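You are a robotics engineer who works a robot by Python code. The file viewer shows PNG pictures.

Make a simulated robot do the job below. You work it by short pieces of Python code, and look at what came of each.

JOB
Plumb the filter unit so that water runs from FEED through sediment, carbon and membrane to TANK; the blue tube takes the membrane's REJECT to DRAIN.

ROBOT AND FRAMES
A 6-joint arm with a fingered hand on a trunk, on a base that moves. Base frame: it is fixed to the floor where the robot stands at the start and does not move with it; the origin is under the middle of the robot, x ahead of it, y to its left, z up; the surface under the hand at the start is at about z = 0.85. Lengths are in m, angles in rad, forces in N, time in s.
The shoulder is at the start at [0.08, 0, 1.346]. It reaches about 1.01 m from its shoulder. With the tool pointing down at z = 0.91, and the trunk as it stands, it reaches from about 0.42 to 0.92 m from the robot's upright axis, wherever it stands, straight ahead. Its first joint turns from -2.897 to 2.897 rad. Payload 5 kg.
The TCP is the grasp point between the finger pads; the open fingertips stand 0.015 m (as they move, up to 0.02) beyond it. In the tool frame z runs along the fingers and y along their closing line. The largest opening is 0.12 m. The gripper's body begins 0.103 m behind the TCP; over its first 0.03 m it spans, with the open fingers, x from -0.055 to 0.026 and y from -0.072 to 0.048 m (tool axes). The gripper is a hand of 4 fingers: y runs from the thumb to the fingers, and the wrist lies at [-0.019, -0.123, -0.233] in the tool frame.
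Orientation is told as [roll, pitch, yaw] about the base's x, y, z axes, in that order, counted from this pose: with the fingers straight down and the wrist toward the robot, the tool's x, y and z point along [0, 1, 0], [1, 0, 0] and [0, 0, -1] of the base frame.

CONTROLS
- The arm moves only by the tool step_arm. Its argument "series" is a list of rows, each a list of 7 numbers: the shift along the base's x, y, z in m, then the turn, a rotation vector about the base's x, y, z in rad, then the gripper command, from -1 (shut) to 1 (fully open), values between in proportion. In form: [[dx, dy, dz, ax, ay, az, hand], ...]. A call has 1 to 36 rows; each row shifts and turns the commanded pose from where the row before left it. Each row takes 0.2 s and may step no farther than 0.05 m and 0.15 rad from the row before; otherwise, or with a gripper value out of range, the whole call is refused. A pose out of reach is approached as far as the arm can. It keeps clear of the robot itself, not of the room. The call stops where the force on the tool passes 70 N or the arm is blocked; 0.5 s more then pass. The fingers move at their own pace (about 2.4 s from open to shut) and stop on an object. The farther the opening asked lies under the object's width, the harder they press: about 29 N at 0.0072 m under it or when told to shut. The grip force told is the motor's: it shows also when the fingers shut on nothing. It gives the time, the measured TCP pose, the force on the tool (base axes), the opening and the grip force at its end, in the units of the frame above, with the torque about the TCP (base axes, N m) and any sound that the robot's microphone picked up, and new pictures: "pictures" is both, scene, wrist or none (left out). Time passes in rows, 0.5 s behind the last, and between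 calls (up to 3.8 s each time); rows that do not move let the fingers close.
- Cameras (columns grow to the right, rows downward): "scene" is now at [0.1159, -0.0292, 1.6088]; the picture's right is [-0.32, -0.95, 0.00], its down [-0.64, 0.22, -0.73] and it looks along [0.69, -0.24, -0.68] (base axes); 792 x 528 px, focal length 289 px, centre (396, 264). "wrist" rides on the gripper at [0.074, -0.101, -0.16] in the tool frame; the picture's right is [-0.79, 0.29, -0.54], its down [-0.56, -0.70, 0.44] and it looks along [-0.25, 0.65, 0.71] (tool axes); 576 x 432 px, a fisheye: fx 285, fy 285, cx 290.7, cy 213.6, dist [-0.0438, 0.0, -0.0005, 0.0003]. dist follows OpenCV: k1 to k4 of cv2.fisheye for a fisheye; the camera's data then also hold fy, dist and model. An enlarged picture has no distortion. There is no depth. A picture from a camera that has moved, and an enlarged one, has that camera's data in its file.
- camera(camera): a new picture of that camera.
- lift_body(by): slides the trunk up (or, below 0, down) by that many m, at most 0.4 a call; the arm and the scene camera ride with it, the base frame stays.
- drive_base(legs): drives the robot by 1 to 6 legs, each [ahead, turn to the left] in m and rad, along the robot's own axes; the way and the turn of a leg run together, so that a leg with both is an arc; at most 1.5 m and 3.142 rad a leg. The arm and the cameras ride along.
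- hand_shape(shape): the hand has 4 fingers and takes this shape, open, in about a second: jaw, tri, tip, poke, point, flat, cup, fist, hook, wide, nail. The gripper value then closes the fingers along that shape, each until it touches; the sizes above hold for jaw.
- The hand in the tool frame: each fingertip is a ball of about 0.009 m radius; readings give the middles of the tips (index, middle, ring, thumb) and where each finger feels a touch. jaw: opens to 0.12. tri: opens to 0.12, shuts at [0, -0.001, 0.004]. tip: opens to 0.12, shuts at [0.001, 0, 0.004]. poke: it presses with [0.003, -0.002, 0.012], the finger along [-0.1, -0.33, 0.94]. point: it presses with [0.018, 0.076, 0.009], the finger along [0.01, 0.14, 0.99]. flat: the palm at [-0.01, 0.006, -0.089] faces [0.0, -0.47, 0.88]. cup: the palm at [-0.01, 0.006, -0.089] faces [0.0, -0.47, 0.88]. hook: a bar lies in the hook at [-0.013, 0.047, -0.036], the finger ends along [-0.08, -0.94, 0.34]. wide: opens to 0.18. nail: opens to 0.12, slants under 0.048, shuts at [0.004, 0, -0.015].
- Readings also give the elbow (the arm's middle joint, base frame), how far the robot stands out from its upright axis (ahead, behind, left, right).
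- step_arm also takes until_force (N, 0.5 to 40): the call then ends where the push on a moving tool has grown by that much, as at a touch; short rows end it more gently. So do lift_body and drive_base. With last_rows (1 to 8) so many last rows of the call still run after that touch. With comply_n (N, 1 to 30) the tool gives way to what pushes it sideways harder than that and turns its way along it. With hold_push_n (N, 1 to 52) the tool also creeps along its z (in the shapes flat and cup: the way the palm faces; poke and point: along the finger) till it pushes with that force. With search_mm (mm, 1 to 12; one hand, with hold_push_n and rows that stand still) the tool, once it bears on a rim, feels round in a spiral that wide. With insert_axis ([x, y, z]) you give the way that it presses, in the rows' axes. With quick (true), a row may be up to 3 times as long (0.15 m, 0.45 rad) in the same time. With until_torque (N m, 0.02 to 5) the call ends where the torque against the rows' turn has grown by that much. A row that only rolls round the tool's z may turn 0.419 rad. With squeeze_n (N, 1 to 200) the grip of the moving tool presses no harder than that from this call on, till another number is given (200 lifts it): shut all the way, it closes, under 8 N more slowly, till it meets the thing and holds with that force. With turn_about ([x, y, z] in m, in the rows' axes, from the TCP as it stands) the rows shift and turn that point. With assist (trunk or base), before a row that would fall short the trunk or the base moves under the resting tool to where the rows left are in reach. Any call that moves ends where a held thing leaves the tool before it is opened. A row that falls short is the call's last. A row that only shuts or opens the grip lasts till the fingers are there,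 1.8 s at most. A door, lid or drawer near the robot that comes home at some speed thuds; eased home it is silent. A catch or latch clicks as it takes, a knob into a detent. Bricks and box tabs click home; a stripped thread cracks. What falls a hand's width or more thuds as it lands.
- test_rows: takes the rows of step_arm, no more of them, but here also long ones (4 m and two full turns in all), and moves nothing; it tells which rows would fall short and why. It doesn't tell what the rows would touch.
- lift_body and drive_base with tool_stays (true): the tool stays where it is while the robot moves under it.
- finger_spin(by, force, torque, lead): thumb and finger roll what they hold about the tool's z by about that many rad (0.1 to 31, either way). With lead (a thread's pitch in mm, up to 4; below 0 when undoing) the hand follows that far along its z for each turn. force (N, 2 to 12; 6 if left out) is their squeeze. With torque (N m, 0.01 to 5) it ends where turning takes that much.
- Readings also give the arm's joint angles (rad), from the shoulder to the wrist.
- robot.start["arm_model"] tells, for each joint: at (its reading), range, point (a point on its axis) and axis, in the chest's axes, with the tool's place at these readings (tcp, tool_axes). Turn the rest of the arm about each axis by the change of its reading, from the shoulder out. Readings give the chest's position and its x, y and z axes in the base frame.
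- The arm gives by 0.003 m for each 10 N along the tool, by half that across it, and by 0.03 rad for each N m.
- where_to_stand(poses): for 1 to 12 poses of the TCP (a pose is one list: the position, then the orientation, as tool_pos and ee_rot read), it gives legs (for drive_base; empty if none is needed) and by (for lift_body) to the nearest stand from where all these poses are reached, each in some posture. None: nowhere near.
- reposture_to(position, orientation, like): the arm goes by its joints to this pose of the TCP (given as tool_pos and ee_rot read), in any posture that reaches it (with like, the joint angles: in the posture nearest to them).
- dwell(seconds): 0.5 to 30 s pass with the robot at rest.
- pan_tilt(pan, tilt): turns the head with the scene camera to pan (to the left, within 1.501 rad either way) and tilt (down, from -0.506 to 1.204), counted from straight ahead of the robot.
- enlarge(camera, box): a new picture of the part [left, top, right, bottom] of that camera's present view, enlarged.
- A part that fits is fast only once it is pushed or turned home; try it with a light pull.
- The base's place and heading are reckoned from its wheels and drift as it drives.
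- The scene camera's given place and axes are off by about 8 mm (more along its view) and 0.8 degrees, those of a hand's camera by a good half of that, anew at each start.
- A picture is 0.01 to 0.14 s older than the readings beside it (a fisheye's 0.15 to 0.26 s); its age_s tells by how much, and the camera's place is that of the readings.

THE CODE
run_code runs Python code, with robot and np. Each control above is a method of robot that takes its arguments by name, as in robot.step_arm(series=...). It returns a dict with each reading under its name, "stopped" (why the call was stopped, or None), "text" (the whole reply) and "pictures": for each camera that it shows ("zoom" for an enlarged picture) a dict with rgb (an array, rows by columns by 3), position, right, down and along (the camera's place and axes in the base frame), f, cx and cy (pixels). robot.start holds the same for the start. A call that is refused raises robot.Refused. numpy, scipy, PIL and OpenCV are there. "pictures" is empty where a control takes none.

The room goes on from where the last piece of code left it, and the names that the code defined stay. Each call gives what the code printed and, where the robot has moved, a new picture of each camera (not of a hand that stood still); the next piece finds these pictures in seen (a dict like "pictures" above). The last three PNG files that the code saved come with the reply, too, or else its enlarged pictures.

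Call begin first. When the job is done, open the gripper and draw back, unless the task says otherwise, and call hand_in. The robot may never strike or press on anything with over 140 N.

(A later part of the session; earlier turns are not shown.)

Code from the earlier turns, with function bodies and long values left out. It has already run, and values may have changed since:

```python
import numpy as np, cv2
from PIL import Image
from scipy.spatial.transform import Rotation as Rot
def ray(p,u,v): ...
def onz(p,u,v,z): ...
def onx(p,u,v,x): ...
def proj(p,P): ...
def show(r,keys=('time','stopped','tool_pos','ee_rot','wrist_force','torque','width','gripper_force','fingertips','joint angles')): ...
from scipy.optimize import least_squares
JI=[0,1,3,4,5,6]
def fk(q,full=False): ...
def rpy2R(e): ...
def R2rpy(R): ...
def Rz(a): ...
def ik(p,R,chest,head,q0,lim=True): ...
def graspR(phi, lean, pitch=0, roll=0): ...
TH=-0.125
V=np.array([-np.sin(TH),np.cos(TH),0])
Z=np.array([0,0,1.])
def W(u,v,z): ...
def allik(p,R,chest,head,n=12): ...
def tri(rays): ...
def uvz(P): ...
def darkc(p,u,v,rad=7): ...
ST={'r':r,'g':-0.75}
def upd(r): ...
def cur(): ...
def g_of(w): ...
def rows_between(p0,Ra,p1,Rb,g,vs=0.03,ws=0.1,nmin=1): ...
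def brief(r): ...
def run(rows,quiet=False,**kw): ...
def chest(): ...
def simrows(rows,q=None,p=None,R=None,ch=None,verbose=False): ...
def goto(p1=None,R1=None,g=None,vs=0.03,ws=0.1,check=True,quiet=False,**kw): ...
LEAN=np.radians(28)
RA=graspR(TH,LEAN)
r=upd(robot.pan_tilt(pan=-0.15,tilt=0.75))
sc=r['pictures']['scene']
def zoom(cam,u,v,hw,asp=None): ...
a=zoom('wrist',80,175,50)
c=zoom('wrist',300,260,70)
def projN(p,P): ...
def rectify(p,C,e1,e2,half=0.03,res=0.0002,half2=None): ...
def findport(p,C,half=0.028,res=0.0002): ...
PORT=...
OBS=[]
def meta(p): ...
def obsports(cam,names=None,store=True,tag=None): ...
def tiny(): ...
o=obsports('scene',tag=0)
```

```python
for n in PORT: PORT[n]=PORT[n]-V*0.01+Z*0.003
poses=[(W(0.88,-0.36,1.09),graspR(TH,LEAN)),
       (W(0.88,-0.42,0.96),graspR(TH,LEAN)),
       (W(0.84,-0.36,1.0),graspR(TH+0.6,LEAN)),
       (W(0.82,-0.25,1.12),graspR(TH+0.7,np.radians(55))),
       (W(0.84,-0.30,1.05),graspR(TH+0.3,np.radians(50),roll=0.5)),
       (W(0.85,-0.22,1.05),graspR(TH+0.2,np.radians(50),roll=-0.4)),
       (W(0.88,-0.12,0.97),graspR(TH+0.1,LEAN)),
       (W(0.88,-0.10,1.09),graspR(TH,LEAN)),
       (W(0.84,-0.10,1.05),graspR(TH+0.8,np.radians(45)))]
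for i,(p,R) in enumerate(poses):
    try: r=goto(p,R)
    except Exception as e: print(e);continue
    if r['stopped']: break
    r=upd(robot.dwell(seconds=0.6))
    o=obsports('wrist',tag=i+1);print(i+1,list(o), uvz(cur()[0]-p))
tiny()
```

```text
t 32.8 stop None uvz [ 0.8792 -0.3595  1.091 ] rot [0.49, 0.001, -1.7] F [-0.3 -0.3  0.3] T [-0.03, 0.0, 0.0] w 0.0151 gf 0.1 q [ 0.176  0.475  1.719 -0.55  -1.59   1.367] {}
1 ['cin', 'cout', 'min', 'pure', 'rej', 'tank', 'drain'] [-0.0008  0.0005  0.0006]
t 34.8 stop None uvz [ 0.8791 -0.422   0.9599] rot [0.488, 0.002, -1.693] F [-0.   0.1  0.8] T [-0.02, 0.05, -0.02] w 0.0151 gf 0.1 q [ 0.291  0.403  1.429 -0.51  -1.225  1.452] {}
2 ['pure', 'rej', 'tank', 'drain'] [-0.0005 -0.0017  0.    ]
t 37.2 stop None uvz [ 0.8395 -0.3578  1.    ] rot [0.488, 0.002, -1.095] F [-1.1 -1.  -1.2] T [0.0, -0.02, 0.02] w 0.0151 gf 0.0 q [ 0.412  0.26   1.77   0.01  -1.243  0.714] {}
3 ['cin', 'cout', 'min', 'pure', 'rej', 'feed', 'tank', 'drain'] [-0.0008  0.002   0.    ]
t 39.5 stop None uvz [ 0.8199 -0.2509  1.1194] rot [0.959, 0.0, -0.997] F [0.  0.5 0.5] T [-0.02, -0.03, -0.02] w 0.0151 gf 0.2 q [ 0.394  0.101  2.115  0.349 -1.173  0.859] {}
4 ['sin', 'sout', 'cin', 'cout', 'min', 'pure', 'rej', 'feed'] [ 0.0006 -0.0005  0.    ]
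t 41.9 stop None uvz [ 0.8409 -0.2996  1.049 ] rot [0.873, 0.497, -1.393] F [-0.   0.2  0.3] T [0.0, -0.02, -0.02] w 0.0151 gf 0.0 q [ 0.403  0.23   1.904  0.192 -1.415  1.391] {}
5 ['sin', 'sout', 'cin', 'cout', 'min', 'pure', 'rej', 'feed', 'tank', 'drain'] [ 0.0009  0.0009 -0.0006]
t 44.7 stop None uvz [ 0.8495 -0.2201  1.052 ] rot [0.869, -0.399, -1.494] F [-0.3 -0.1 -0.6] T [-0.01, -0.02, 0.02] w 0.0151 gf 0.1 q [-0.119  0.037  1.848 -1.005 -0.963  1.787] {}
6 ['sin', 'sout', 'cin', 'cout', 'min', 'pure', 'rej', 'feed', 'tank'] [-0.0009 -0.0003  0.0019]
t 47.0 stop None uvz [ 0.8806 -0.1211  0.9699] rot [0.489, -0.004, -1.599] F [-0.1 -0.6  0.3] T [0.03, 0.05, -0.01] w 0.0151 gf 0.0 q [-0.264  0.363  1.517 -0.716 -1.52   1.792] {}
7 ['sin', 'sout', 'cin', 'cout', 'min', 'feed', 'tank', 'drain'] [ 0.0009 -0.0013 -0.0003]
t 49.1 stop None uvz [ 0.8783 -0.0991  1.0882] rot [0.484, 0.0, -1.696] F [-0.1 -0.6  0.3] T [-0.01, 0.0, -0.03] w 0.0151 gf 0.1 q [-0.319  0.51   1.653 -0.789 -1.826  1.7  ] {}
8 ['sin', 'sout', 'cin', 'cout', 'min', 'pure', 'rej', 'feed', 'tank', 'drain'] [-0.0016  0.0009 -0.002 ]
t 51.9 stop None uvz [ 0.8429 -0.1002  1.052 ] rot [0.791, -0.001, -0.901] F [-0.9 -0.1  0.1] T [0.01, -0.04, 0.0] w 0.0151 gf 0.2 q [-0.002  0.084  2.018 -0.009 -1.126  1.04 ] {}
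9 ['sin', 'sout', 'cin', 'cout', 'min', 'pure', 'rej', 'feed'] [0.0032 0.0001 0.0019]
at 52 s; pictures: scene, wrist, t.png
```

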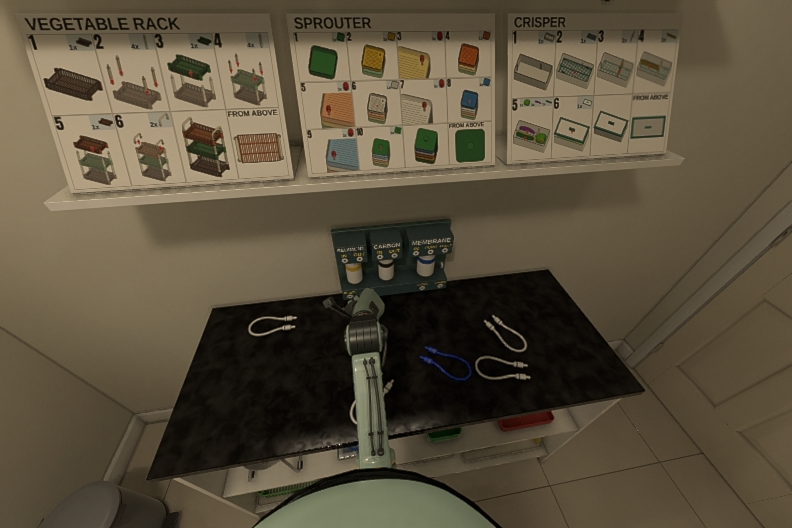

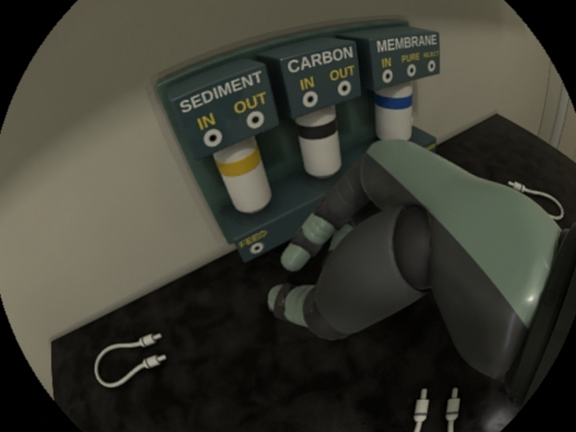

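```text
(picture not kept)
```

```python
def corr(p,x):
    C=np.c_[p['right'],p['down'],p['along']]
    u_,_,vt=np.linalg.svd(C);C=u_@vt
    q=dict(p);q['position']=np.array(p['position'])+C@x[:3];C2=C@Rot.from_rotvec(x[3:6]).as_matrix()
    q['right'],q['down'],q['along']=C2.T
    return q
names=list(PORT)
wob=[o for o in OBS if o[0]=='wrist'];tags=sorted({o[4] for o in wob})
def res(x,ret=False):
    cal=x[:6];P=x[6:36].reshape(10,3);pv=x[36:].reshape(-1,6);out=[]
    for cam,n,p,uv,t in wob:
        q=corr(corr(p,cal),pv[tags.index(t)]);o,d=ray(q,*uv);e=P[names.index(n)]-o
        out.append(np.cross(d,e)/np.linalg.norm(e)/0.0004)
    if ret: return np.array(out)
    return np.r_[np.concatenate(out),(pv/np.array([4e-4]*3+[1.5e-3]*3)).ravel(),cal/np.array([6e-3]*3+[0.01]*3)]
x0=np.r_[np.zeros(6),np.concatenate([PORT[n] for n in names]),np.zeros(6*len(tags))]
so=least_squares(res,x0,x_scale=1e-3,loss='soft_l1',f_scale=2)
cov=np.linalg.inv(so.jac.T@so.jac);sd=np.sqrt(np.diag(cov))
print('cal',so.x[:6],sd[:6]);print('rms',res(so.x,True).std())
print(so.x[36:].reshape(-1,6))
for i,n in enumerate(names): print(n,uvz(so.x[6+3*i:9+3*i]),sd[6+3*i:9+3*i])
```

```text
cal [ 0.0005 -0.0028  0.0028 -0.005  -0.0024  0.0079] [0.0005 0.0007 0.0006 0.0011 0.0014 0.0013]
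rms 0.21479093662583423
[[-0.0003 -0.0003  0.0007  0.0006 -0.0006  0.0009]
 [ 0.0009 -0.0009 -0.0003  0.0003  0.001  -0.0003]
 [-0.0002 -0.      0.0003  0.0018  0.0005  0.    ]
 [ 0.0004  0.0002 -0.0003 -0.0016 -0.      0.0002]
 [-0.0004  0.0001  0.0008 -0.0003 -0.0003 -0.0003]
 [-0.0002  0.0002  0.0003 -0.0007 -0.0001 -0.0002]
 [-0.0005  0.0008 -0.0006 -0.0008 -0.0019 -0.0009]
 [-0.0001 -0.0008 -0.0003  0.0012 -0.0002 -0.0001]
 [ 0.0003  0.0004  0.     -0.0008  0.0003 -0.0006]
 [ 0.0002  0.     -0.0004  0.0004  0.0011  0.0016]]
sin [ 0.9958 -0.1009  1.1   ] [0.0006 0.0006 0.0008]
sout [ 0.9957 -0.1488  1.1   ] [0.0006 0.0006 0.0007]
cin [ 0.9956 -0.2156  1.1   ] [0.0006 0.0006 0.0007]
cout [ 0.9955 -0.2635  1.1   ] [0.0006 0.0006 0.0007]
min [ 0.9954 -0.3361  1.1   ] [0.0006 0.0006 0.0007]
pure [ 0.9953 -0.3861  1.1   ] [0.0007 0.0006 0.0007]
rej [ 0.9953 -0.436   1.1   ] [0.0007 0.0006 0.0007]
feed [ 0.9959 -0.0998  0.9254] [0.0007 0.0006 0.0008]
tank [ 0.9955 -0.3693  0.9254] [0.0007 0.0006 0.0008]
drain [ 0.9954 -0.439   0.9254] [0.0007 0.0007 0.0008]
at 52 s; pictures: none, as the robot has not moved
```

```python
CAL={'wrist':so.x[:6].copy(),'scene':np.zeros(6)}
for i,n in enumerate(names): PORT[n]=so.x[6+3*i:9+3*i].copy()
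def cp(p,cam): return corr(p,CAL[cam])
sob=[o for o in OBS if o[0]=='scene']
def res2(x):
    out=[]
    for cam,n,p,uv,t in sob:
        o,d=ray(corr(p,x),*uv);e=PORT[n]-o;out.append(np.cross(d,e)/np.linalg.norm(e)/0.0002)
    return np.r_[np.concatenate(out),x/np.array([6e-3,6e-3,0.01]+[0.012]*3)]
s2=least_squares(res2,np.zeros(6),x_scale=1e-3);print(s2.x,np.abs(s2.fun[:-6]).max());CAL['scene']=s2.x
c,h=chest();cpos=np.array(seen['scene']['position'])
for sg in (1,-1):
    P=W(0.75,-0.15+0.1*sg,1.22);y=(P-cpos)/np.linalg.norm(P-cpos);z=sg*V-(sg*V@y)*y;z/=np.linalg.norm(z);R=np.c_[np.cross(y,z),y,z]
    rows=rows_between(*cur(),P,R,-0.75)
    print(sg,len(rows),simrows(rows),allik(P,R,c,h,6))
```

```text
[-0.0022  0.0049  0.0006  0.0102  0.0033 -0.003 ] 0.2963896348947085
1 13 (np.float64(8.78501329718191e-09), np.float64(0.1187118259806615), np.float64(1.0648331991951459), array([ 0.3418,  0.3345,  0.    ,  1.8961,  1.2821, -1.7891,  1.3894])) [array([ 0.3418,  0.3345,  0.    ,  1.8961,  1.2821, -1.7891,  1.3894])]
-1 29 (np.float64(0.006380552525845743), np.float64(0.10235635289572942), np.float64(1.0662052114868608), array([-0.2994,  0.4092,  0.    ,  1.8679, -1.2462, -1.7518, -1.4501])) [array([-0.2994,  0.4092,  0.    ,  1.8679, -1.2462, -1.7518, -1.4501]), array([-0.2991,  0.4094,  0.    ,  1.8681,  1.8956,  1.7518,  1.691 ])]
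at 52 s; pictures: none, as the robot has not moved
```

```python
sg=1
P=W(0.75,-0.15+0.1*sg,1.22);y=(P-cpos)/np.linalg.norm(P-cpos);z=sg*V-(sg*V@y)*y;z/=np.linalg.norm(z);R=np.c_[np.cross(y,z),y,z]
r=goto(P,R)
r=upd(robot.dwell(seconds=0.6))
sc=cp(robot.camera(camera='scene')['pictures']['scene'],'scene');p,R=cur();c=projN(sc,p-R[:,2]*0.07)
zz=cp(zoom('scene',c[0],c[1],80),'scene')
im,n=rectify(zz,p-R[:,2]*0.07+R[:,1]*0.02,-R[:,2],-R[:,0],0.12,0.0003,0.1)
im=im.copy();m=im.shape[0]//2
for k in range(-10,11,2):
    y_=int(m-k*0.01/0.0003);cv2.line(im,(0,y_),(im.shape[1],y_),(255,255,0) if k==0 else (90,90,160),1);cv2.putText(im,f'x{k}',(2,y_-2),0,0.4,(255,255,255))
for k in range(-18,5,2):
    x_=int(n-(k*0.01+0.07)/0.0003);cv2.line(im,(x_,0),(x_,im.shape[0]),(255,255,0) if k==0 else (90,90,160),1);cv2.putText(im,f'z{k}',(x_+2,12),0,0.4,(255,255,255))
Image.fromarray(im).save('a.png')
```

```text
t 55.5 stop None uvz [ 0.7502 -0.0497  1.2196] rot [1.736, 0.812, 0.099] F [ 0.6 -0.1  0.3] T [0.02, -0.02, -0.02] w 0.0151 gf 0.0 q [ 0.342  0.333  1.892  1.29  -1.787  1.384] {}
at 56 s; pictures: scene, wrist, a.png
```

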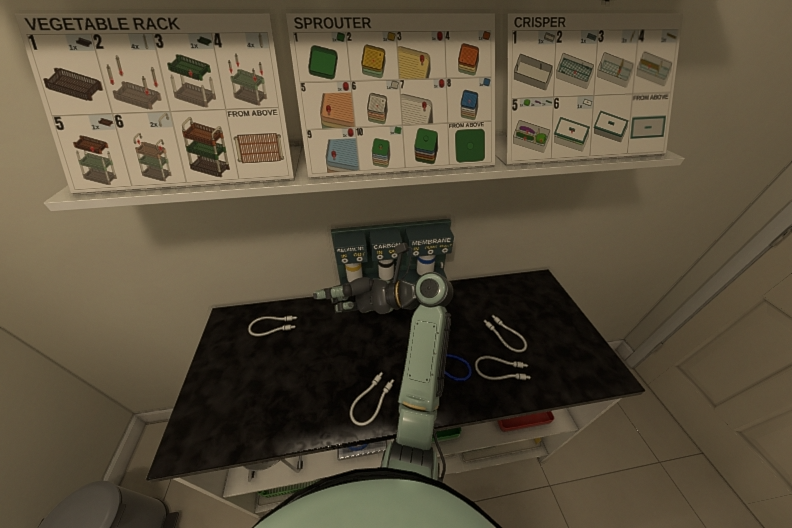

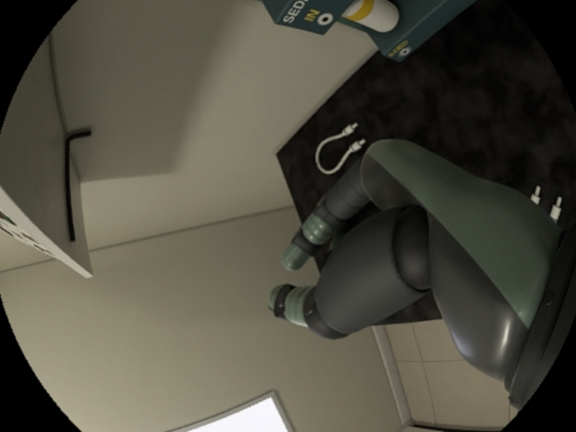

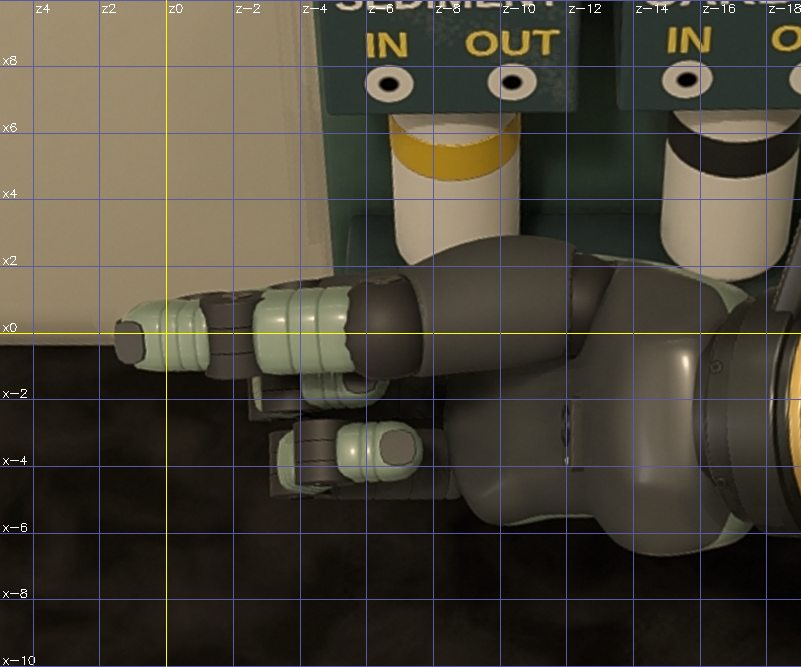

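```python
LEAN=np.radians(35)
def wz(P,hw=45):
    full=robot.camera(camera='wrist')['pictures']['wrist'];u,v=projN(cp(full,'wrist'),P)
    return cp(zoom('wrist',u,v,hw),'wrist')
def sz(P,hw=66):
    full=robot.camera(camera='scene')['pictures']['scene'];u,v=projN(cp(full,'scene'),P)
    return cp(zoom('scene',u,v,hw),'scene')
r=goto(W(0.75,-0.25,1.05),graspR(TH+np.radians(54),LEAN))
r=goto(W(0.73,-0.37,0.92),graspR(TH+np.radians(54),LEAN))
r=upd(robot.dwell(seconds=0.6))
v1=wz(W(0.755,-0.345,0.858),50)
```

```text
t 59.2 stop None uvz [ 0.7487 -0.2504  1.0492] rot [0.606, -0.001, -0.755] F [0.2 0.5 0.7] T [0.0, 0.01, -0.03] w 0.0151 gf 0.1 q [ 0.456  0.051  2.15   0.365 -1.417  0.464] {}
t 60.9 stop None uvz [ 0.7311 -0.3699  0.9204] rot [0.615, 0.003, -0.746] F [ 0.2 -0.5 -0.3] T [-0.03, 0.04, 0.01] w 0.0151 gf 0.1 q [ 0.744  0.084  1.709  0.62  -1.185  0.024] {}
at 61 s; pictures: scene, wrist, 164_zoom.png
```

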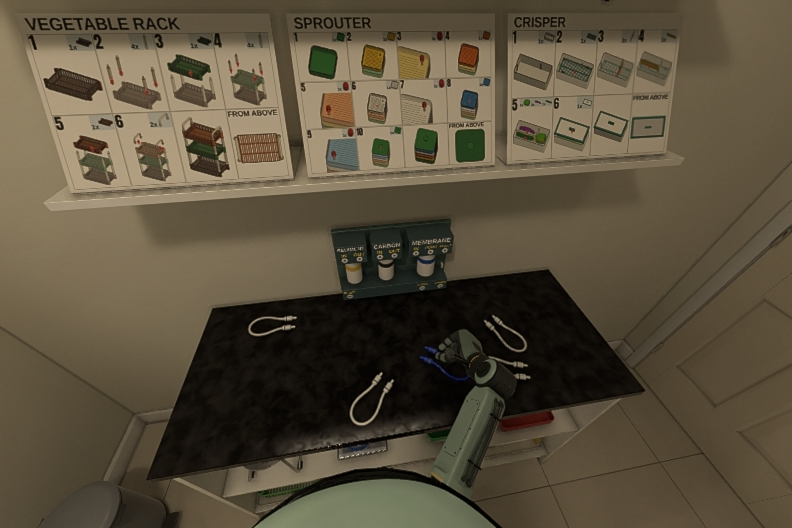

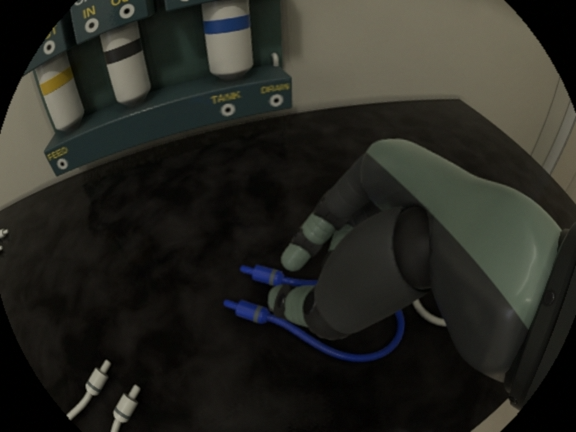

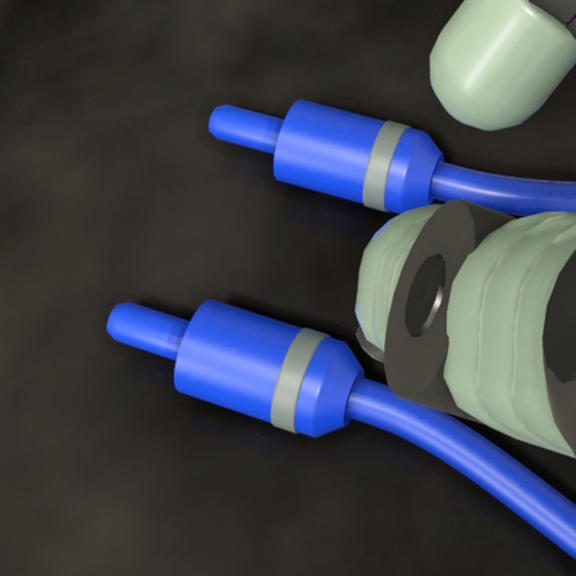

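```python
r=goto(W(0.75,-0.43,0.92),graspR(TH+np.radians(20),LEAN))
r=upd(robot.dwell(seconds=0.6))
v2=wz(W(0.755,-0.345,0.858),50)
v3=sz(W(0.755,-0.345,0.858),66)
```

```text
t 63.0 stop None uvz [ 0.7479 -0.4313  0.9195] rot [0.613, -0.007, -1.35] F [ 0.7 -0.2  0. ] T [0.0, 0.03, -0.02] w 0.0151 gf 0.1 q [ 0.6    0.04   1.759  0.037 -0.937  0.812] {}
at 64 s; pictures: scene, wrist, 169_zoom.png, 171_zoom.png
```

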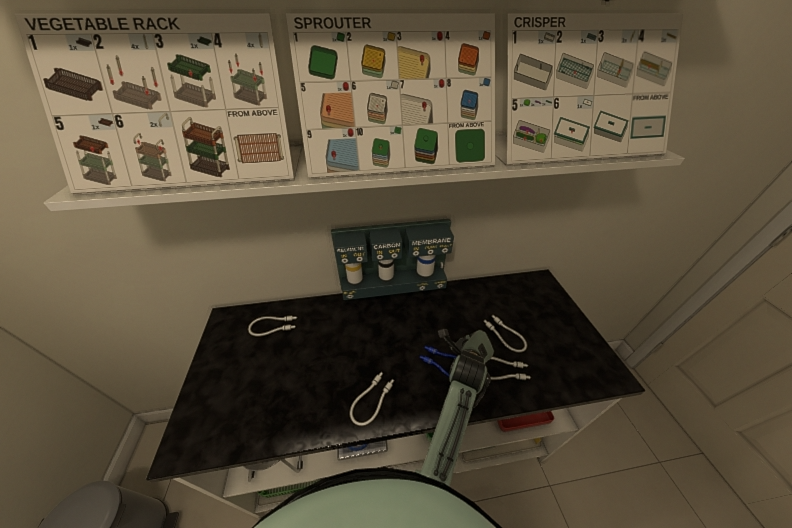

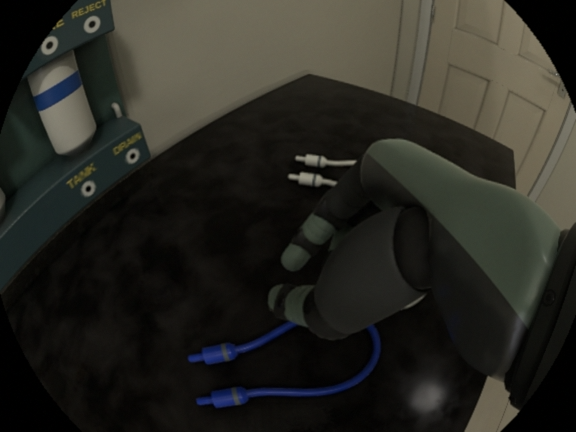

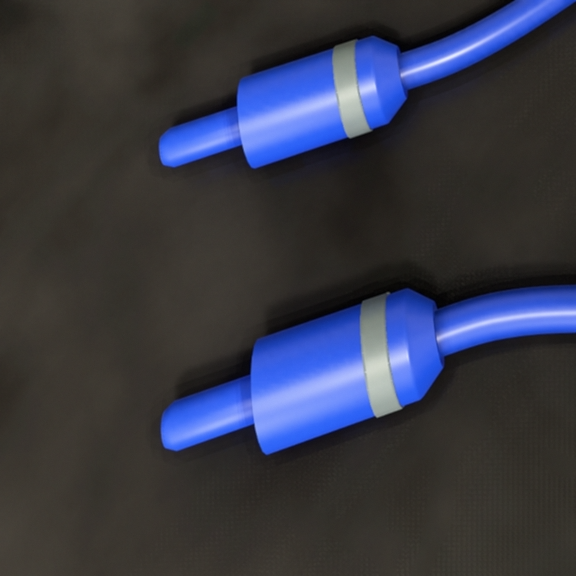

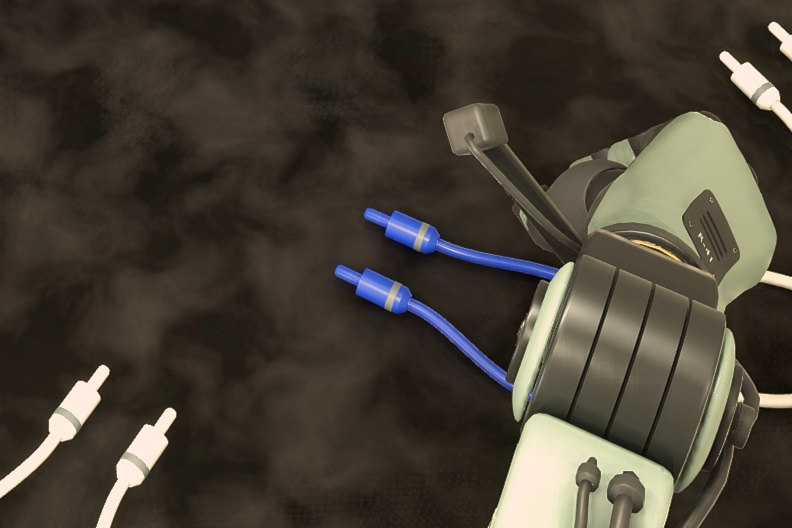

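```python
from scipy.ndimage import map_coordinates
DIM=dict(rs=0.0032,Ls=0.016,rb=0.0075,Lb=0.024,g1=0.017,g2=0.0205,Lc=0.005,rc=0.0045)
def perp(d):
    a=np.cross(d,[0,0,1.]) if abs(d[2])<0.9 else np.cross(d,[1.,0,0]);a/=np.linalg.norm(a);return a,np.cross(d,a)
def samples(p,A,d,D,spec=None):
    # returns spec (list), 3D points and 3D tangents
    o=np.array(p['position']);w=o-A;wp=w-(w@d)*d;dist=np.linalg.norm(wp);e1=wp/dist;e2=np.cross(d,e1)
    if spec is None:
        spec=[]
        for sg in (1,-1):
            for t in np.linspace(0.25,0.8,8): spec.append(('stem',t,sg))
            for t in np.linspace(0.04,0.96,14): spec.append(('body',t,sg))
            for t in (0.3,0.5,0.7): spec.append(('cone',t,sg))
        for a in np.linspace(-1.3,1.3,12):
            spec+= [('g1',a,0),('g2',a,0)]
        facing=(w@d)>0
        for a in list(np.linspace(0.62,1.35,5))+list(-np.linspace(0.62,1.35,5)): spec.append(('front',np.pi+a if facing else a,0))
        for a in np.linspace(-0.9,0.9,6): spec.append(('tip',np.pi+a if facing else a,0))
    P=[];T=[]
    for k,t,sg in spec:
        if k in('stem','body','cone'):
            r=D['rs'] if k=='stem' else D['rb'] if k=='body' else D['rb']+(D['rc']-D['rb'])*t
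            s_=t*D['Ls'] if k=='stem' else -t*D['Lb'] if k=='body' else -D['Lb']-t*D['Lc']
            sl=(D['rb']-D['rc'])/D['Lc'] if k=='cone' else 0
            ca=np.clip((r+sl*(w@d-s_))/dist,-1,1);n=e1*ca+sg*e2*np.sqrt(1-ca*ca)
            P.append(A+d*s_+r*n);T.append(d+sl*n)
        else:
            r=D['rs']*0.62 if k=='tip' else D['rb'];s_={'g1':-D['g1'],'g2':-D['g2'],'front':0,'tip':D['Ls']}[k]
            P.append(A+d*s_+r*(e1*np.cos(t)+e2*np.sin(t)));T.append(-e1*np.sin(t)+e2*np.cos(t))
    return spec,np.array(P),np.array(T)
def occl(p,P,hand):
    # crude: points hidden by the fingertips (capsules)
    o=np.array(p['position']);m=np.zeros(len(P),bool)
    for c,rad in hand or []:
        dd=P-o;L=np.linalg.norm(dd,axis=1);dd=dd/L[:,None];t=(c-o)@dd.T
        m|=(np.linalg.norm(o+dd*t[:,None]-c,axis=1)<rad)&(t<L+0.002)
    return m
def edges(p,A,d,D,rng_m,hand=None,skip=()):
    spec,P,T=samples(p,A,d,D);uv=projN(p,P);t=projN(p,P+T*1e-4)-uv;t/=np.linalg.norm(t,axis=1)[:,None];n=np.c_[-t[:,1],t[:,0]]
    ppm=p['f']/((A-p['position'])@p['along']);k=max(2.5,rng_m*ppm);ss=np.arange(-k,k+.01,0.25)
    if '_b' not in p: p['_b']=cv2.GaussianBlur(p['rgb'].astype(np.float32),(0,0),0.9)
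    im=p['_b'];pts=uv[:,None]+ss[None,:,None]*n[:,None]
    prof=np.mean([np.stack([map_coordinates(im[...,c],[pts[...,1]+j*t[:,None,1],pts[...,0]+j*t[:,None,0]],order=1,mode='nearest') for c in range(3)],-1) for j in(-1,0,1)],0)
    gr=np.linalg.norm(np.gradient(prof,axis=1),axis=2)*4;sc_=gr*np.exp(-0.5*(ss/k)**2)
    sc_=cv2.GaussianBlur(sc_.astype(np.float32),(9,1),1.5,sigmaY=0)
    i=sc_.argmax(1);ok=(gr[np.arange(len(i)),i]>5)&(i>0)&(i<len(ss)-1)&~occl(p,P,hand)&np.array([s_[0] not in skip for s_ in spec])
    ok&=(uv[:,0]>3)&(uv[:,1]>3)&(uv[:,0]<im.shape[1]-4)&(uv[:,1]<im.shape[0]-4)
    return spec,uv+ss[i][:,None]*n,n,ok,ppm
def fitplug(views,A,d,prior=None,fitdim=False,sched=(0.003,0.002,0.0012,0.0007,0.0005),hand=None,skip=(),slack=0.0006):
    D=dict(DIM);keys=list(D);A=np.array(A,float);d=np.array(d,float)/np.linalg.norm(d);offs=np.zeros((len(views),2))
    for rg in sched:
        def shifted(p,of): 
            q=dict(p);q['position']=p['position']+p['right']*of[0]+p['down']*of[1];return q
        for p in views:
            if '_b' not in p: p['_b']=cv2.GaussianBlur(p['rgb'].astype(np.float32),(0,0),0.9)
        E=[edges(shifted(p,of),A,d,D,rg,hand,skip) for p,of in zip(views,offs)];a,b=perp(d);nv=len(views)
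        def unpack(x):
            dd=d+a*x[3]+b*x[4];dd/=np.linalg.norm(dd);D2=dict(D)
            if fitdim:
                for j,k in enumerate(keys): D2[k]=D[k]+x[5+2*nv+j]
            return A+x[:3],dd,D2,offs+x[5:5+2*nv].reshape(-1,2)
        def f(x):
            A2,d2,D2,of=unpack(x);out=[]
            for p,(spec,tg,n,ok,ppm),o_ in zip(views,E,of):
                q=shifted(p,o_);_,P,_=samples(q,A2,d2,D2,spec);out.append((((projN(q,P)-tg)*n).sum(1)/max(0.7,0.00012*ppm))[ok])
            out.append(of.ravel()/slack)
            if prior: out.append(np.array(prior(A2,d2)))
            if fitdim: out.append(np.array([D2[k]-DIM[k] for k in keys])/0.003)
            return np.concatenate(out)
        so=least_squares(f,np.zeros(5+2*nv+(len(keys) if fitdim else 0)),x_scale=np.r_[[1e-3]*3,0.03,0.03,[1e-3]*(2*nv+(len(keys) if fitdim else 0))],loss='cauchy',f_scale=max(1,rg/0.0008),max_nfev=15)
        A,d,D,offs=unpack(so.x)
    ne=sum(e[3].sum() for e in E)
    return dict(A=A,d=d,D=D,offs=offs,n=int(ne),inl=int((np.abs(so.fun[:ne])<1.5).sum()),E=E)
def draw(p,A,d,D=None,im=None,col=(255,0,0),of=(0,0)):
    im=p['rgb'].copy() if im is None else im
    q=dict(p);q['position']=p['position']+p['right']*of[0]+p['down']*of[1]
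    _,P,_=samples(q,A,d,D or DIM)
    for u,v in projN(q,P): cv2.circle(im,(int(round(u*4)),int(round(v*4))),5,col,-1,cv2.LINE_AA,2)
    return im
def save(ims,name='a.png',h=None):
    h=h or min(i.shape[0] for i in ims)
    Image.fromarray(np.hstack([cv2.resize(i,(int(i.shape[1]*h/i.shape[0]),h),interpolation=cv2.INTER_AREA) for i in ims])).save(name)
fits=[]
for tips,rears in [([(212,120),(162,148),(366,213)],[(438,183),(403,70),(438,244)]),([(111,320),(164,426),(337,270)],[(357,399),(439,331),(410,303)])]:
    T_,e=tri([ray(p,*x) for p,x in zip((v1,v2,v3),tips)]);B_,e2=tri([ray(p,*x) for p,x in zip((v1,v2,v3),rears)])
    print(uvz(T_),uvz(B_),np.linalg.norm(T_-B_),np.round(e,4))
    d=(T_-B_)/np.linalg.norm(T_-B_)
    f=fitplug([v1,v2,v3],T_-d*0.016,d,fitdim=True);fits.append(f)
    print(uvz(f['A']),uvz(f['d']),{k:round(x*1000,2) for k,x in f['D'].items()},f['offs'],f['n'],f['inl'])
ims=[]
for i,p in enumerate((v1,v2)):
    im=None
    for f in fits: im=draw(p,f['A'],f['d'],f['D'],im,of=f['offs'][i])
    ims.append(im)
save(ims)
```

```text
[ 0.7892 -0.3363  0.8572] [ 0.7633 -0.3713  0.8571] 0.04346004888941176 [0.0006 0.0004 0.0003]
[ 0.7811 -0.3485  0.8564] [0.5916 0.8062 0.006 ] {'rs': np.float64(3.2), 'Ls': np.float64(15.18), 'rb': np.float64(7.54), 'Lb': np.float64(23.99), 'g1': np.float64(16.96), 'g2': np.float64(21.03), 'Lc': np.float64(4.71), 'rc': np.float64(4.11)} [[-0.0008  0.0002]
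 [-0.0001 -0.0012]
 [ 0.0004  0.0001]] 270 261
[ 0.7575 -0.3122  0.8568] [ 0.7307 -0.3468  0.8582] 0.04371002240239008 [0.0003 0.0003 0.0002]
[ 0.7491 -0.3246  0.8558] [0.6099 0.7925 0.0016] {'rs': np.float64(3.2), 'Ls': np.float64(15.29), 'rb': np.float64(7.57), 'Lb': np.float64(24.13), 'g1': np.float64(17.04), 'g2': np.float64(21.1), 'Lc': np.float64(4.69), 'rc': np.float64(4.08)} [[-0.0003  0.    ]
 [ 0.0002 -0.0017]
 [ 0.0006  0.0002]] 270 262
at 64 s; pictures: a.png
```

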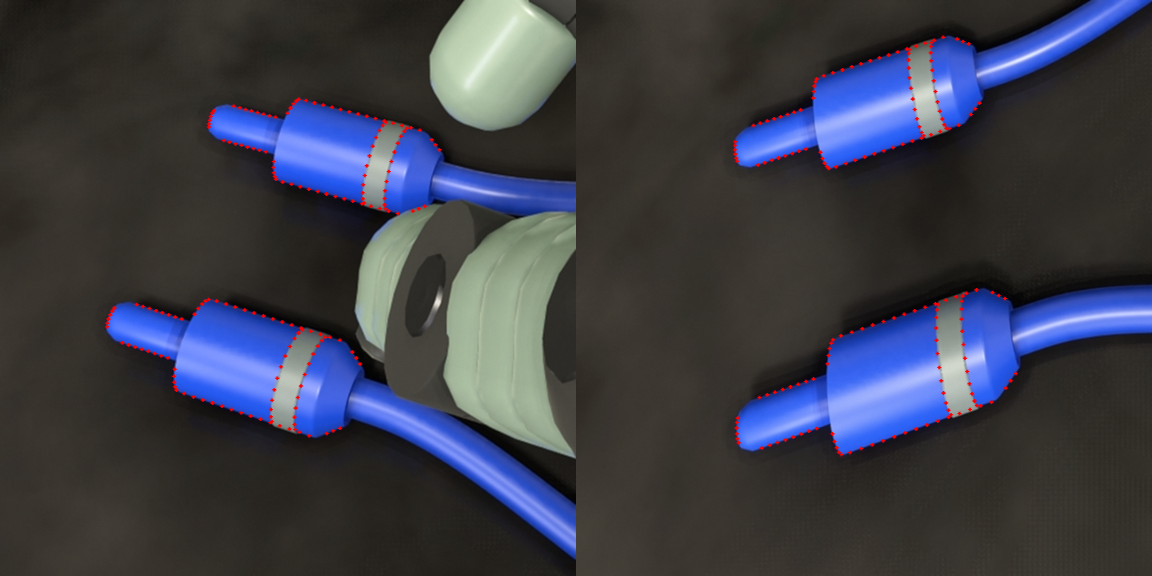

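```python
DIM=dict(rs=0.0032,Ls=0.0151,rb=0.00752,Lb=0.024,g1=0.017,g2=0.021,Lc=0.0047,rc=0.0041)
PIN=np.array([0.0005,0,0.004])
def tips():
    p,R=cur();return [p+R@np.array(t) for t in ST['r']['fingertips']]
def handballs():
    p,R=cur();ft=np.array(ST['r']['fingertips']);out=[]
    for k in np.linspace(0,0.04,9):
        out.append((p+R@(ft[3]+np.array([0,-0.35*k,-k])),0.0125+0.05*k))
    out.append((p+R@ft[0],0.0105))
    return out
def settle(p1,R1=None,n=2,tol=0.0006):
    for i in range(n):
        p,R=cur()
        if np.linalg.norm(p-p1)<tol: break
        goto(p1,R1,check=False,quiet=True)
def pregrasp(A,d,h=0.025,sg=-0.015,wopen=0.024,lean=None):
    ph=np.arctan2(d[1],d[0]);R=graspR(ph,LEAN if lean is None else lean);G=A+d*sg
    return G+Z*h-R@PIN,R
f=fits[0];A0=f['A'].copy();A0[2]=0.857;d0=f['d']
p,R=pregrasp(A0,d0,0.05)
r=goto(p,R,g=g_of(0.025))
p,R=pregrasp(A0,d0,0.022)
r=goto(p,R,vs=0.015)
r=upd(robot.dwell(seconds=0.5));print(r['fingertips'])
v=wz(A0-d0*0.01,45)
f1=fitplug([v],A0,d0,prior=lambda A,d:[(A[2]-0.857)/0.0005,d[2]/0.01],hand=handballs(),slack=1e-5)
print(uvz(f1['A']),uvz(f1['d']),f1['n'],f1['inl'])
im=draw(v,f1['A'],f1['d'])
for t in tips(): 
    u_,v_=projN(v,t);cv2.circle(im,(int(u_),int(v_)),int(0.009*v['f']/((t-v['position'])@v['along'])),(255,255,0),1)
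save([im])
```

```text
t 65.1 stop None uvz [ 0.7719 -0.3624  0.91  ] rot [0.607, 0.004, -0.76] F [ 0.3 -0.2  0.1] T [0.03, 0.03, -0.02] w 0.0244 gf 0.1 q [ 0.66   0.143  1.611  0.567 -1.101  0.084] {}
t 65.9 stop None uvz [ 0.7708 -0.3642  0.8824] rot [0.615, -0.001, -0.76] F [-0.3 -0.6  0.3] T [0.0, 0.02, 0.0] w 0.0244 gf 0.0 q [ 0.665  0.136  1.531  0.606 -1.026  0.021] {}
[[0.0009, 0.0214, 0.0047], [-0.0113, -0.0047, -0.0549], [-0.0327, -0.0083, -0.0649], [0.0001, -0.022, 0.0023]]
[ 0.7804 -0.3497  0.8569] [0.5936 0.8048 0.0045] 41 39
at 66 s; pictures: scene, wrist, a.png
```

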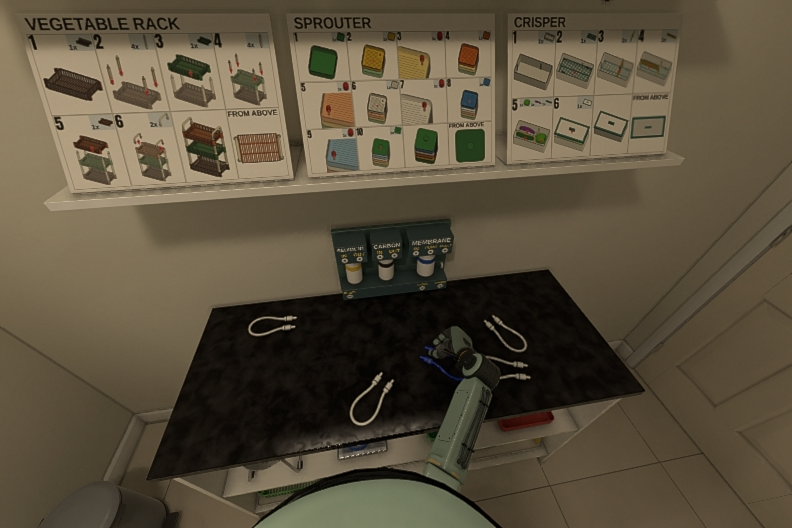

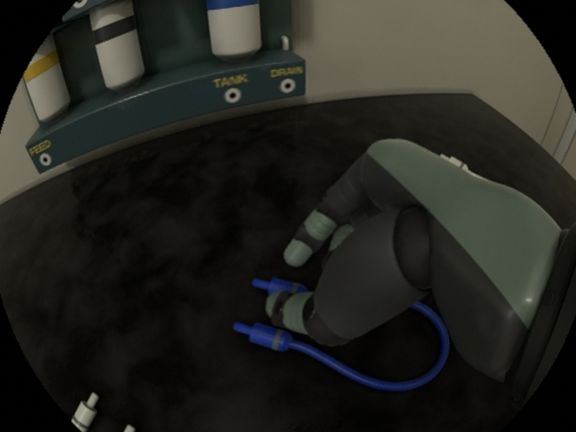

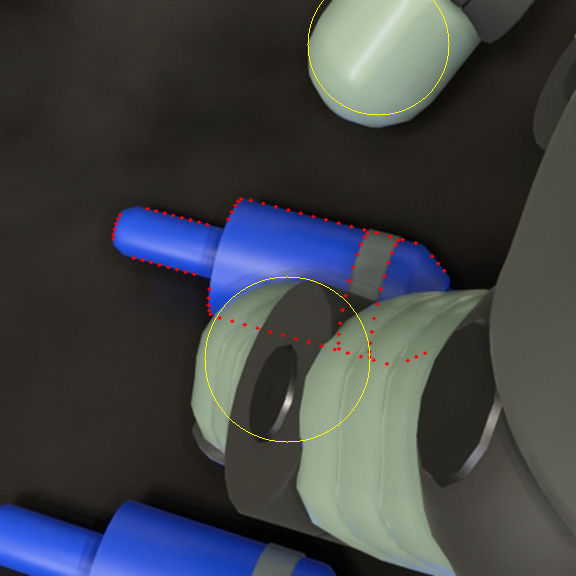

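```python
A0=f1['A'];d0=f1['d']
p,R=pregrasp(A0,d0,0.010)
r=goto(p,R,vs=0.006)
print('err',R.T@(cur()[0]-p),uvz(cur()[0]-p))
e=p-cur()[0];e[2]=0
r=run([[e[0]/3,e[1]/3,-0.001,0,0,0,ST['g']]]*3+[[0,0,-0.001,0,0,0,ST['g']]]*10,until_force=2.0)
print(r['text']);print([uvz(t) for t in tips()])
```

```text
t 67.4 stop None uvz [ 0.771  -0.3616  0.8694] rot [0.614, -0.001, -0.76] F [0.1 0.4 0.7] T [-0.01, 0.02, 0.0] w 0.0244 gf 0.1 q [ 0.663  0.138  1.494  0.616 -0.997 -0.002] {}
err [ 0.0018 -0.0006  0.0018] [ 0.0011  0.0024 -0.0004]
t 69.1 stop stopped in row 6: the force on the tool changed by as much as was asked; the commanded pose now lies on the row's line, as far along as the tool got uvz [ 0.77   -0.3659  0.8664] rot [0.614, -0.001, -0.76] F [-0.2  0.2  1. ] T [0.02, 0.03, 0.03] w 0.0244 gf 0.0 q [ 0.67   0.14   1.478  0.625 -0.991 -0.016] {}
time: 69.1
tool_pos: [0.7184, -0.459, 0.8664]
ee_rot: [0.614, -0.001, -0.76]
wrist_force: [-0.2, 0.2, 1.0]
torque: [0.02, 0.03, 0.03]
width: 0.0244
gripper_force: 0.0
shape: tip
fingertips: [[0.0009, 0.0214, 0.0047], [-0.0113, -0.0047, -0.0549], [-0.0327, -0.0083, -0.0649], [0.0001, -0.022, 0.0023]]
joint angles: [0.67, 0.14, 0.0, 1.478, 0.625, -0.991, -0.016]
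elbow: [0.2863, -0.2368, 1.0658]
joints allow a turn about the tool's z of: [2.443, -1.396]
trunk travel left (down, up): [-0.744, 0.096]
robot x, y, heading: [0.1432, -0.1546, -0.135]
stands out: [0.649, 0.296, 0.338, 0.338]
chest position: [0.1447, -0.1559, 1.4643]
chest axes: [[0.9905, -0.1375, 0.0], [0.1375, 0.9905, 0.0001], [-0.0001, -0.0001, 1.0]]
head pan, tilt: [-0.148, 0.75]
stopped in row 6: the force on the tool changed by as much as was asked; the commanded pose now lies on the row's line, as far along as the tool got
[array([ 0.7893, -0.3758,  0.8631]), array([ 0.742 , -0.3959,  0.9048]), array([ 0.7253, -0.4125,  0.9006]), array([ 0.7531, -0.3517,  0.8646])]
at 69 s; pictures: scene, wrist
```

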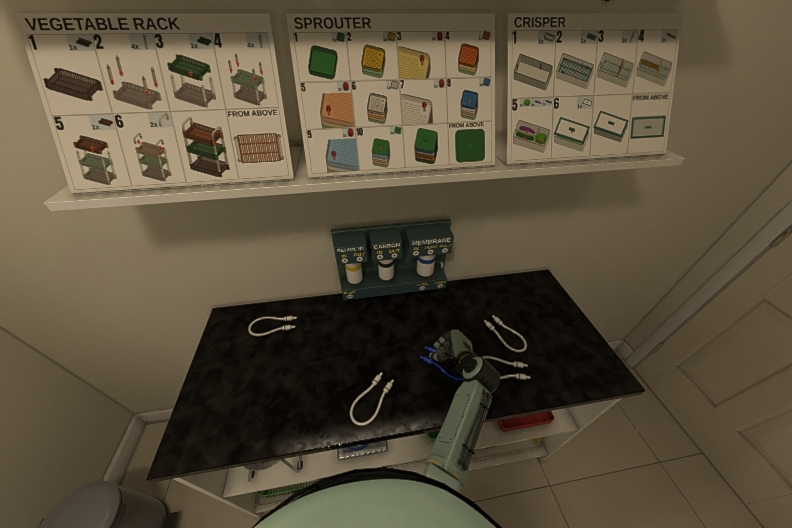

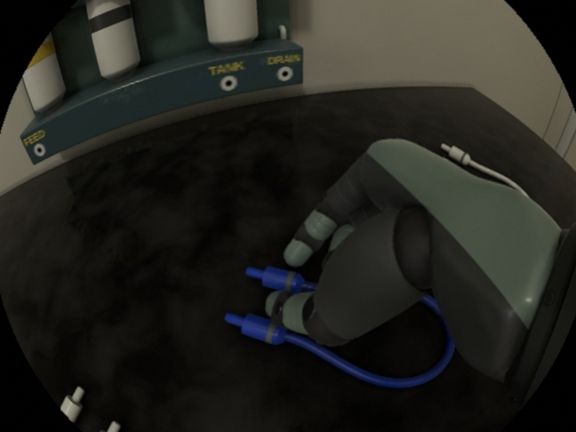

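```python
def dw(t=0.6,pr=True):
    r=upd(robot.dwell(seconds=t))
    F=np.array(r.get('mean force',r['wrist_force']))
    if pr: print('uvz',uvz(cur()[0]),'F',np.round(uvz(F),2),'T',r['torque'],'w',r['width'],r['gripper_force'],[ (k,r[k]) for k in r if 'touch' in k or 'sound' in k or 'feel' in k])
    return F
dw(1)
for i in range(5):
    r=run([[0,0,-0.001,0,0,0,ST['g']]],quiet=True);F=dw(0.8)
    if F[2]>2: break
print(ST['r']['text'])
```

```text
uvz [ 0.7701 -0.3662  0.8668] F [ 0.16 -0.21  0.8 ] T [0.01, -0.01, 0.02] w 0.023 0.1 [('touch', [None, None, None, [-0.0074, -0.0257, 0.0148]])]
uvz [ 0.7688 -0.3653  0.8655] F [0.58 0.26 2.26] T [0.05, 0.04, 0.01] w 0.0249 0.1 [('touch', [None, None, None, [-0.0072, -0.0248, 0.0146]])]
time: 71.6
tool_pos: [0.7173, -0.4583, 0.8655]
ee_rot: [0.615, 0.0, -0.76]
wrist_force: [-0.3, -0.6, 2.3]
mean force: [0.61, 0.19, 2.26]
torque: [0.05, 0.04, 0.01]
width: 0.0249
gripper_force: 0.1
shape: tip
fingertips: [[0.0009, 0.0214, 0.0047], [-0.0113, -0.0047, -0.0549], [-0.0327, -0.0083, -0.0649], [-0.0003, -0.0225, 0.0034]]
touch: [-, -, -, [-0.0072, -0.0248, 0.0146]]
joint angles: [0.67, 0.14, 0.0, 1.478, 0.625, -0.991, -0.016]
elbow: [0.2863, -0.2368, 1.0658]
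trunk travel left (down, up): [-0.744, 0.096]
robot x, y, heading: [0.1432, -0.1546, -0.135]
stands out: [0.649, 0.296, 0.338, 0.338]
chest position: [0.1438, -0.1559, 1.4665]
chest axes: [[0.9905, -0.1375, 0.0001], [0.1375, 0.9905, 0.0], [-0.0001, 0.0, 1.0]]
head pan, tilt: [-0.148, 0.75]
at 72 s; pictures: scene, wrist
```

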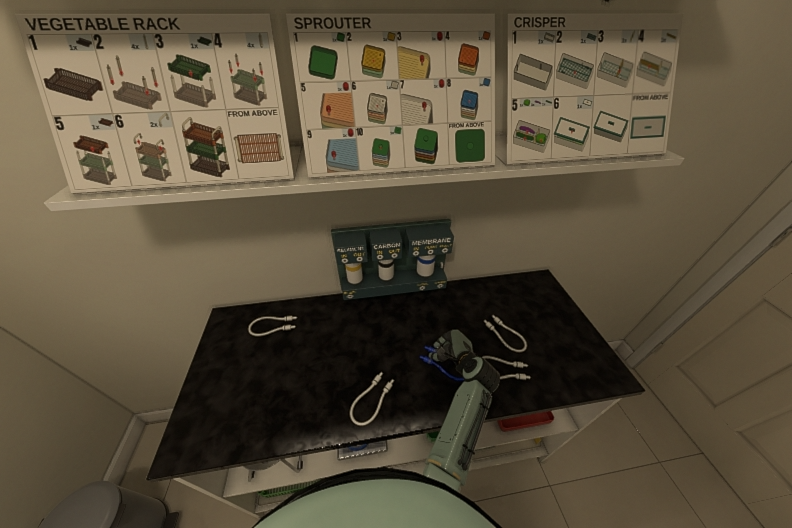

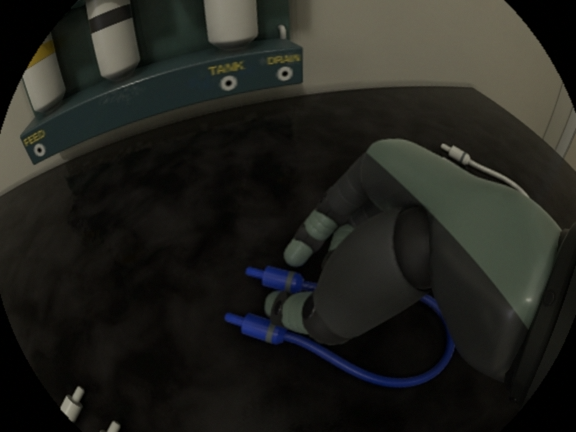

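```python
r=run([[0,0,0,0,0,0,-1]]*2,squeeze_n=20)
dw(0.6);print(ST['r']['fingertips'])
def inhand(Ag=None,dg=None,hw=40,show=True,ycon=0.001,name='a.png'):
    p,R=cur();ft=np.array(ST['r']['fingertips']);mid=(ft[0]+ft[3])/2
    if Ag is None: Ag=p+R@HOLD['A'];dg=R@HOLD['d']
    v=wz(Ag,hw)
    def prior(A,d):
        a=R.T@(A-p);dd=R.T@d;t=(mid-a)@dd;c=a+dd*t
        return [(c[1]-mid[1])/ycon,dd[1]/0.2]
    f=fitplug([v],Ag,dg,prior=prior,hand=handballs(),slack=1e-5)
    a=R.T@(f['A']-p);dd=R.T@f['d'];t=(mid-a)@dd;c=a+dd*t
    HOLD.update(A=a,d=dd,v=v,f=f)
    print('inhand A',a,'d',dd,'lean %.1f yaw %.1f'%(np.degrees(np.arctan2(dd[2],dd[0])),np.degrees(np.arcsin(dd[1]))),'s %.4f'%t,'axis-mid',c-mid,'n',f['n'],f['inl'],'| world',uvz(f['A']),uvz(f['d']))
    if show: save([draw(v,f['A'],f['d'])],name)
    return f
HOLD={}
f=inhand(A0,d0)
```

```text
t 73.1 stop None uvz [ 0.7687 -0.3649  0.8653] rot [0.614, -0.001, -0.76] F [-0.6  0.5  2.6] T [0.04, -0.01, -0.02] w 0.008 gf 14.6 q [ 0.67   0.14   1.478  0.627 -0.99  -0.016] {'touch': [[0.0002, 0.0061, 0.0073], None, None, [-0.0001, -0.0071, 0.0059]]}
uvz [ 0.7687 -0.365   0.8654] F [0.09 0.5  2.63] T [-0.01, -0.01, -0.03] w 0.0079 20.0 [('touch', [[0.0014, 0.0062, 0.0062], None, None, [0.0005, -0.0083, 0.0064]])]
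[[0.003, 0.0106, 0.0037], [-0.0117, -0.0045, -0.0675], [-0.0336, -0.0064, -0.0756], [0.0012, -0.0141, 0.0028]]
inhand A [ 0.0101 -0.0014  0.0196] d [ 0.8281 -0.0638  0.557 ] lean 33.9 yaw -3.7 s -0.0157 axis-mid [-0.005   0.0013  0.0076] n 36 36 | world [ 0.7791 -0.3484  0.8551] [0.5404 0.8411 0.0218]
at 74 s; pictures: scene, wrist, a.png
```

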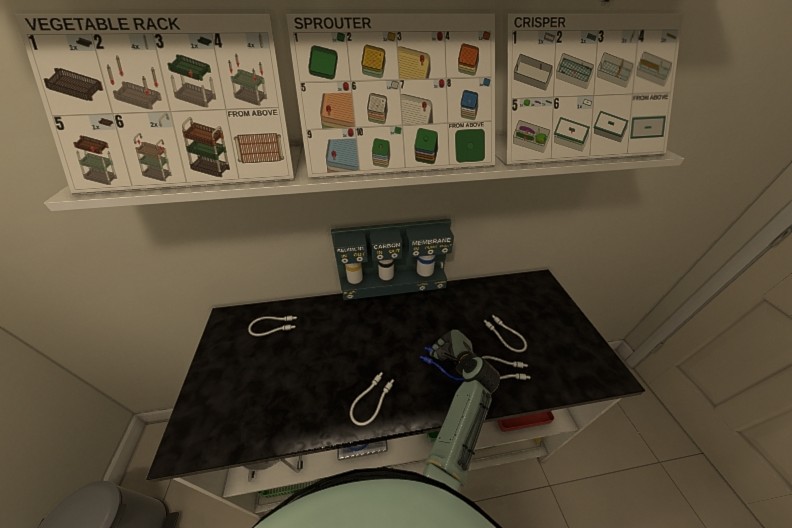

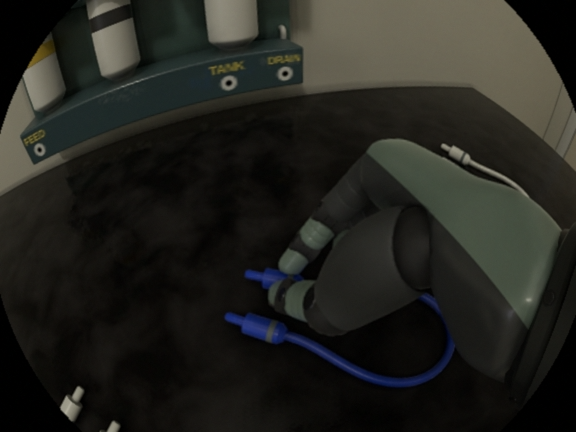

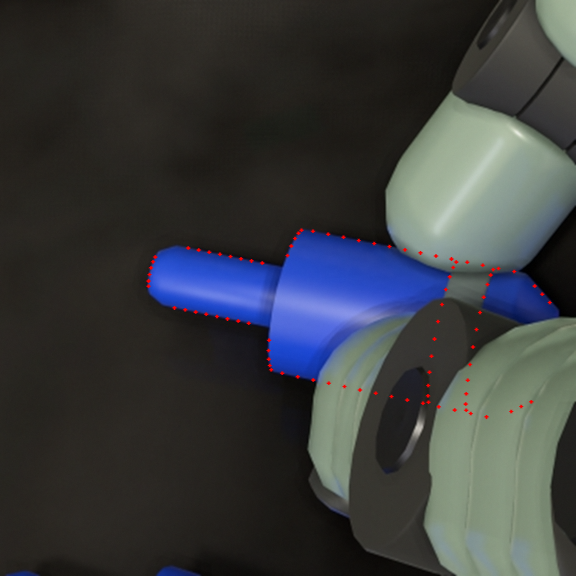

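```python
r=run([[0,0,0.005,0,0,0,-1]]*6)
dw(0.6);print(ST['r']['fingertips'])
f=inhand(show=False)
dw(3.0);print(ST['r']['fingertips'])
f=inhand(show=False)
z=sz(cur()[0],66)
save([draw(HOLD['v'],f['A'],f['d']),z['rgb']])
```

```text
t 75.0 stop stopped in row 5: the held thing left the tool; the commanded pose is now the measured one uvz [ 0.7694 -0.3653  0.8793] rot [0.615, -0.001, -0.76] F [ 0.  -0.1  0. ] T [0.01, -0.01, 0.02] w 0.0 gf 7.9 q [ 0.67   0.138  1.52   0.613 -1.023  0.01 ] {}
uvz [ 0.7691 -0.3654  0.879 ] F [-0.04 -0.33  0.26] T [0.0, -0.02, 0.0] w 0.0 20.2 []
[[0.0027, 0.005, 0.0052], [-0.011, -0.005, -0.0621], [-0.0327, -0.0079, -0.071], [-0.0016, -0.0074, 0.0032]]
inhand A [ 0.0099 -0.0039  0.0171] d [ 0.8669 -0.2052  0.4543] lean 27.7 yaw -11.8 s -0.0145 axis-mid [-0.0032  0.0003  0.0063] n 14 14 | world [ 0.7765 -0.3486  0.8708] [0.4102 0.903  0.1279]
uvz [ 0.769  -0.3654  0.879 ] F [-0.04  0.13 -0.11] T [0.0, 0.0, -0.01] w 0.0 19.3 []
[[0.0027, 0.005, 0.0052], [-0.0113, -0.0028, -0.0687], [-0.0329, -0.005, -0.0768], [-0.0016, -0.0074, 0.0032]]
inhand A [ 0.0103 -0.0042  0.0163] d [ 0.8802 -0.2295  0.4155] lean 25.3 yaw -13.3 s -0.0143 axis-mid [-0.0028  0.0002  0.0061] n 15 14 | world [ 0.7761 -0.3486  0.8716] [0.3838 0.9081 0.1672]
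at 79 s; pictures: scene, wrist, a.png
```

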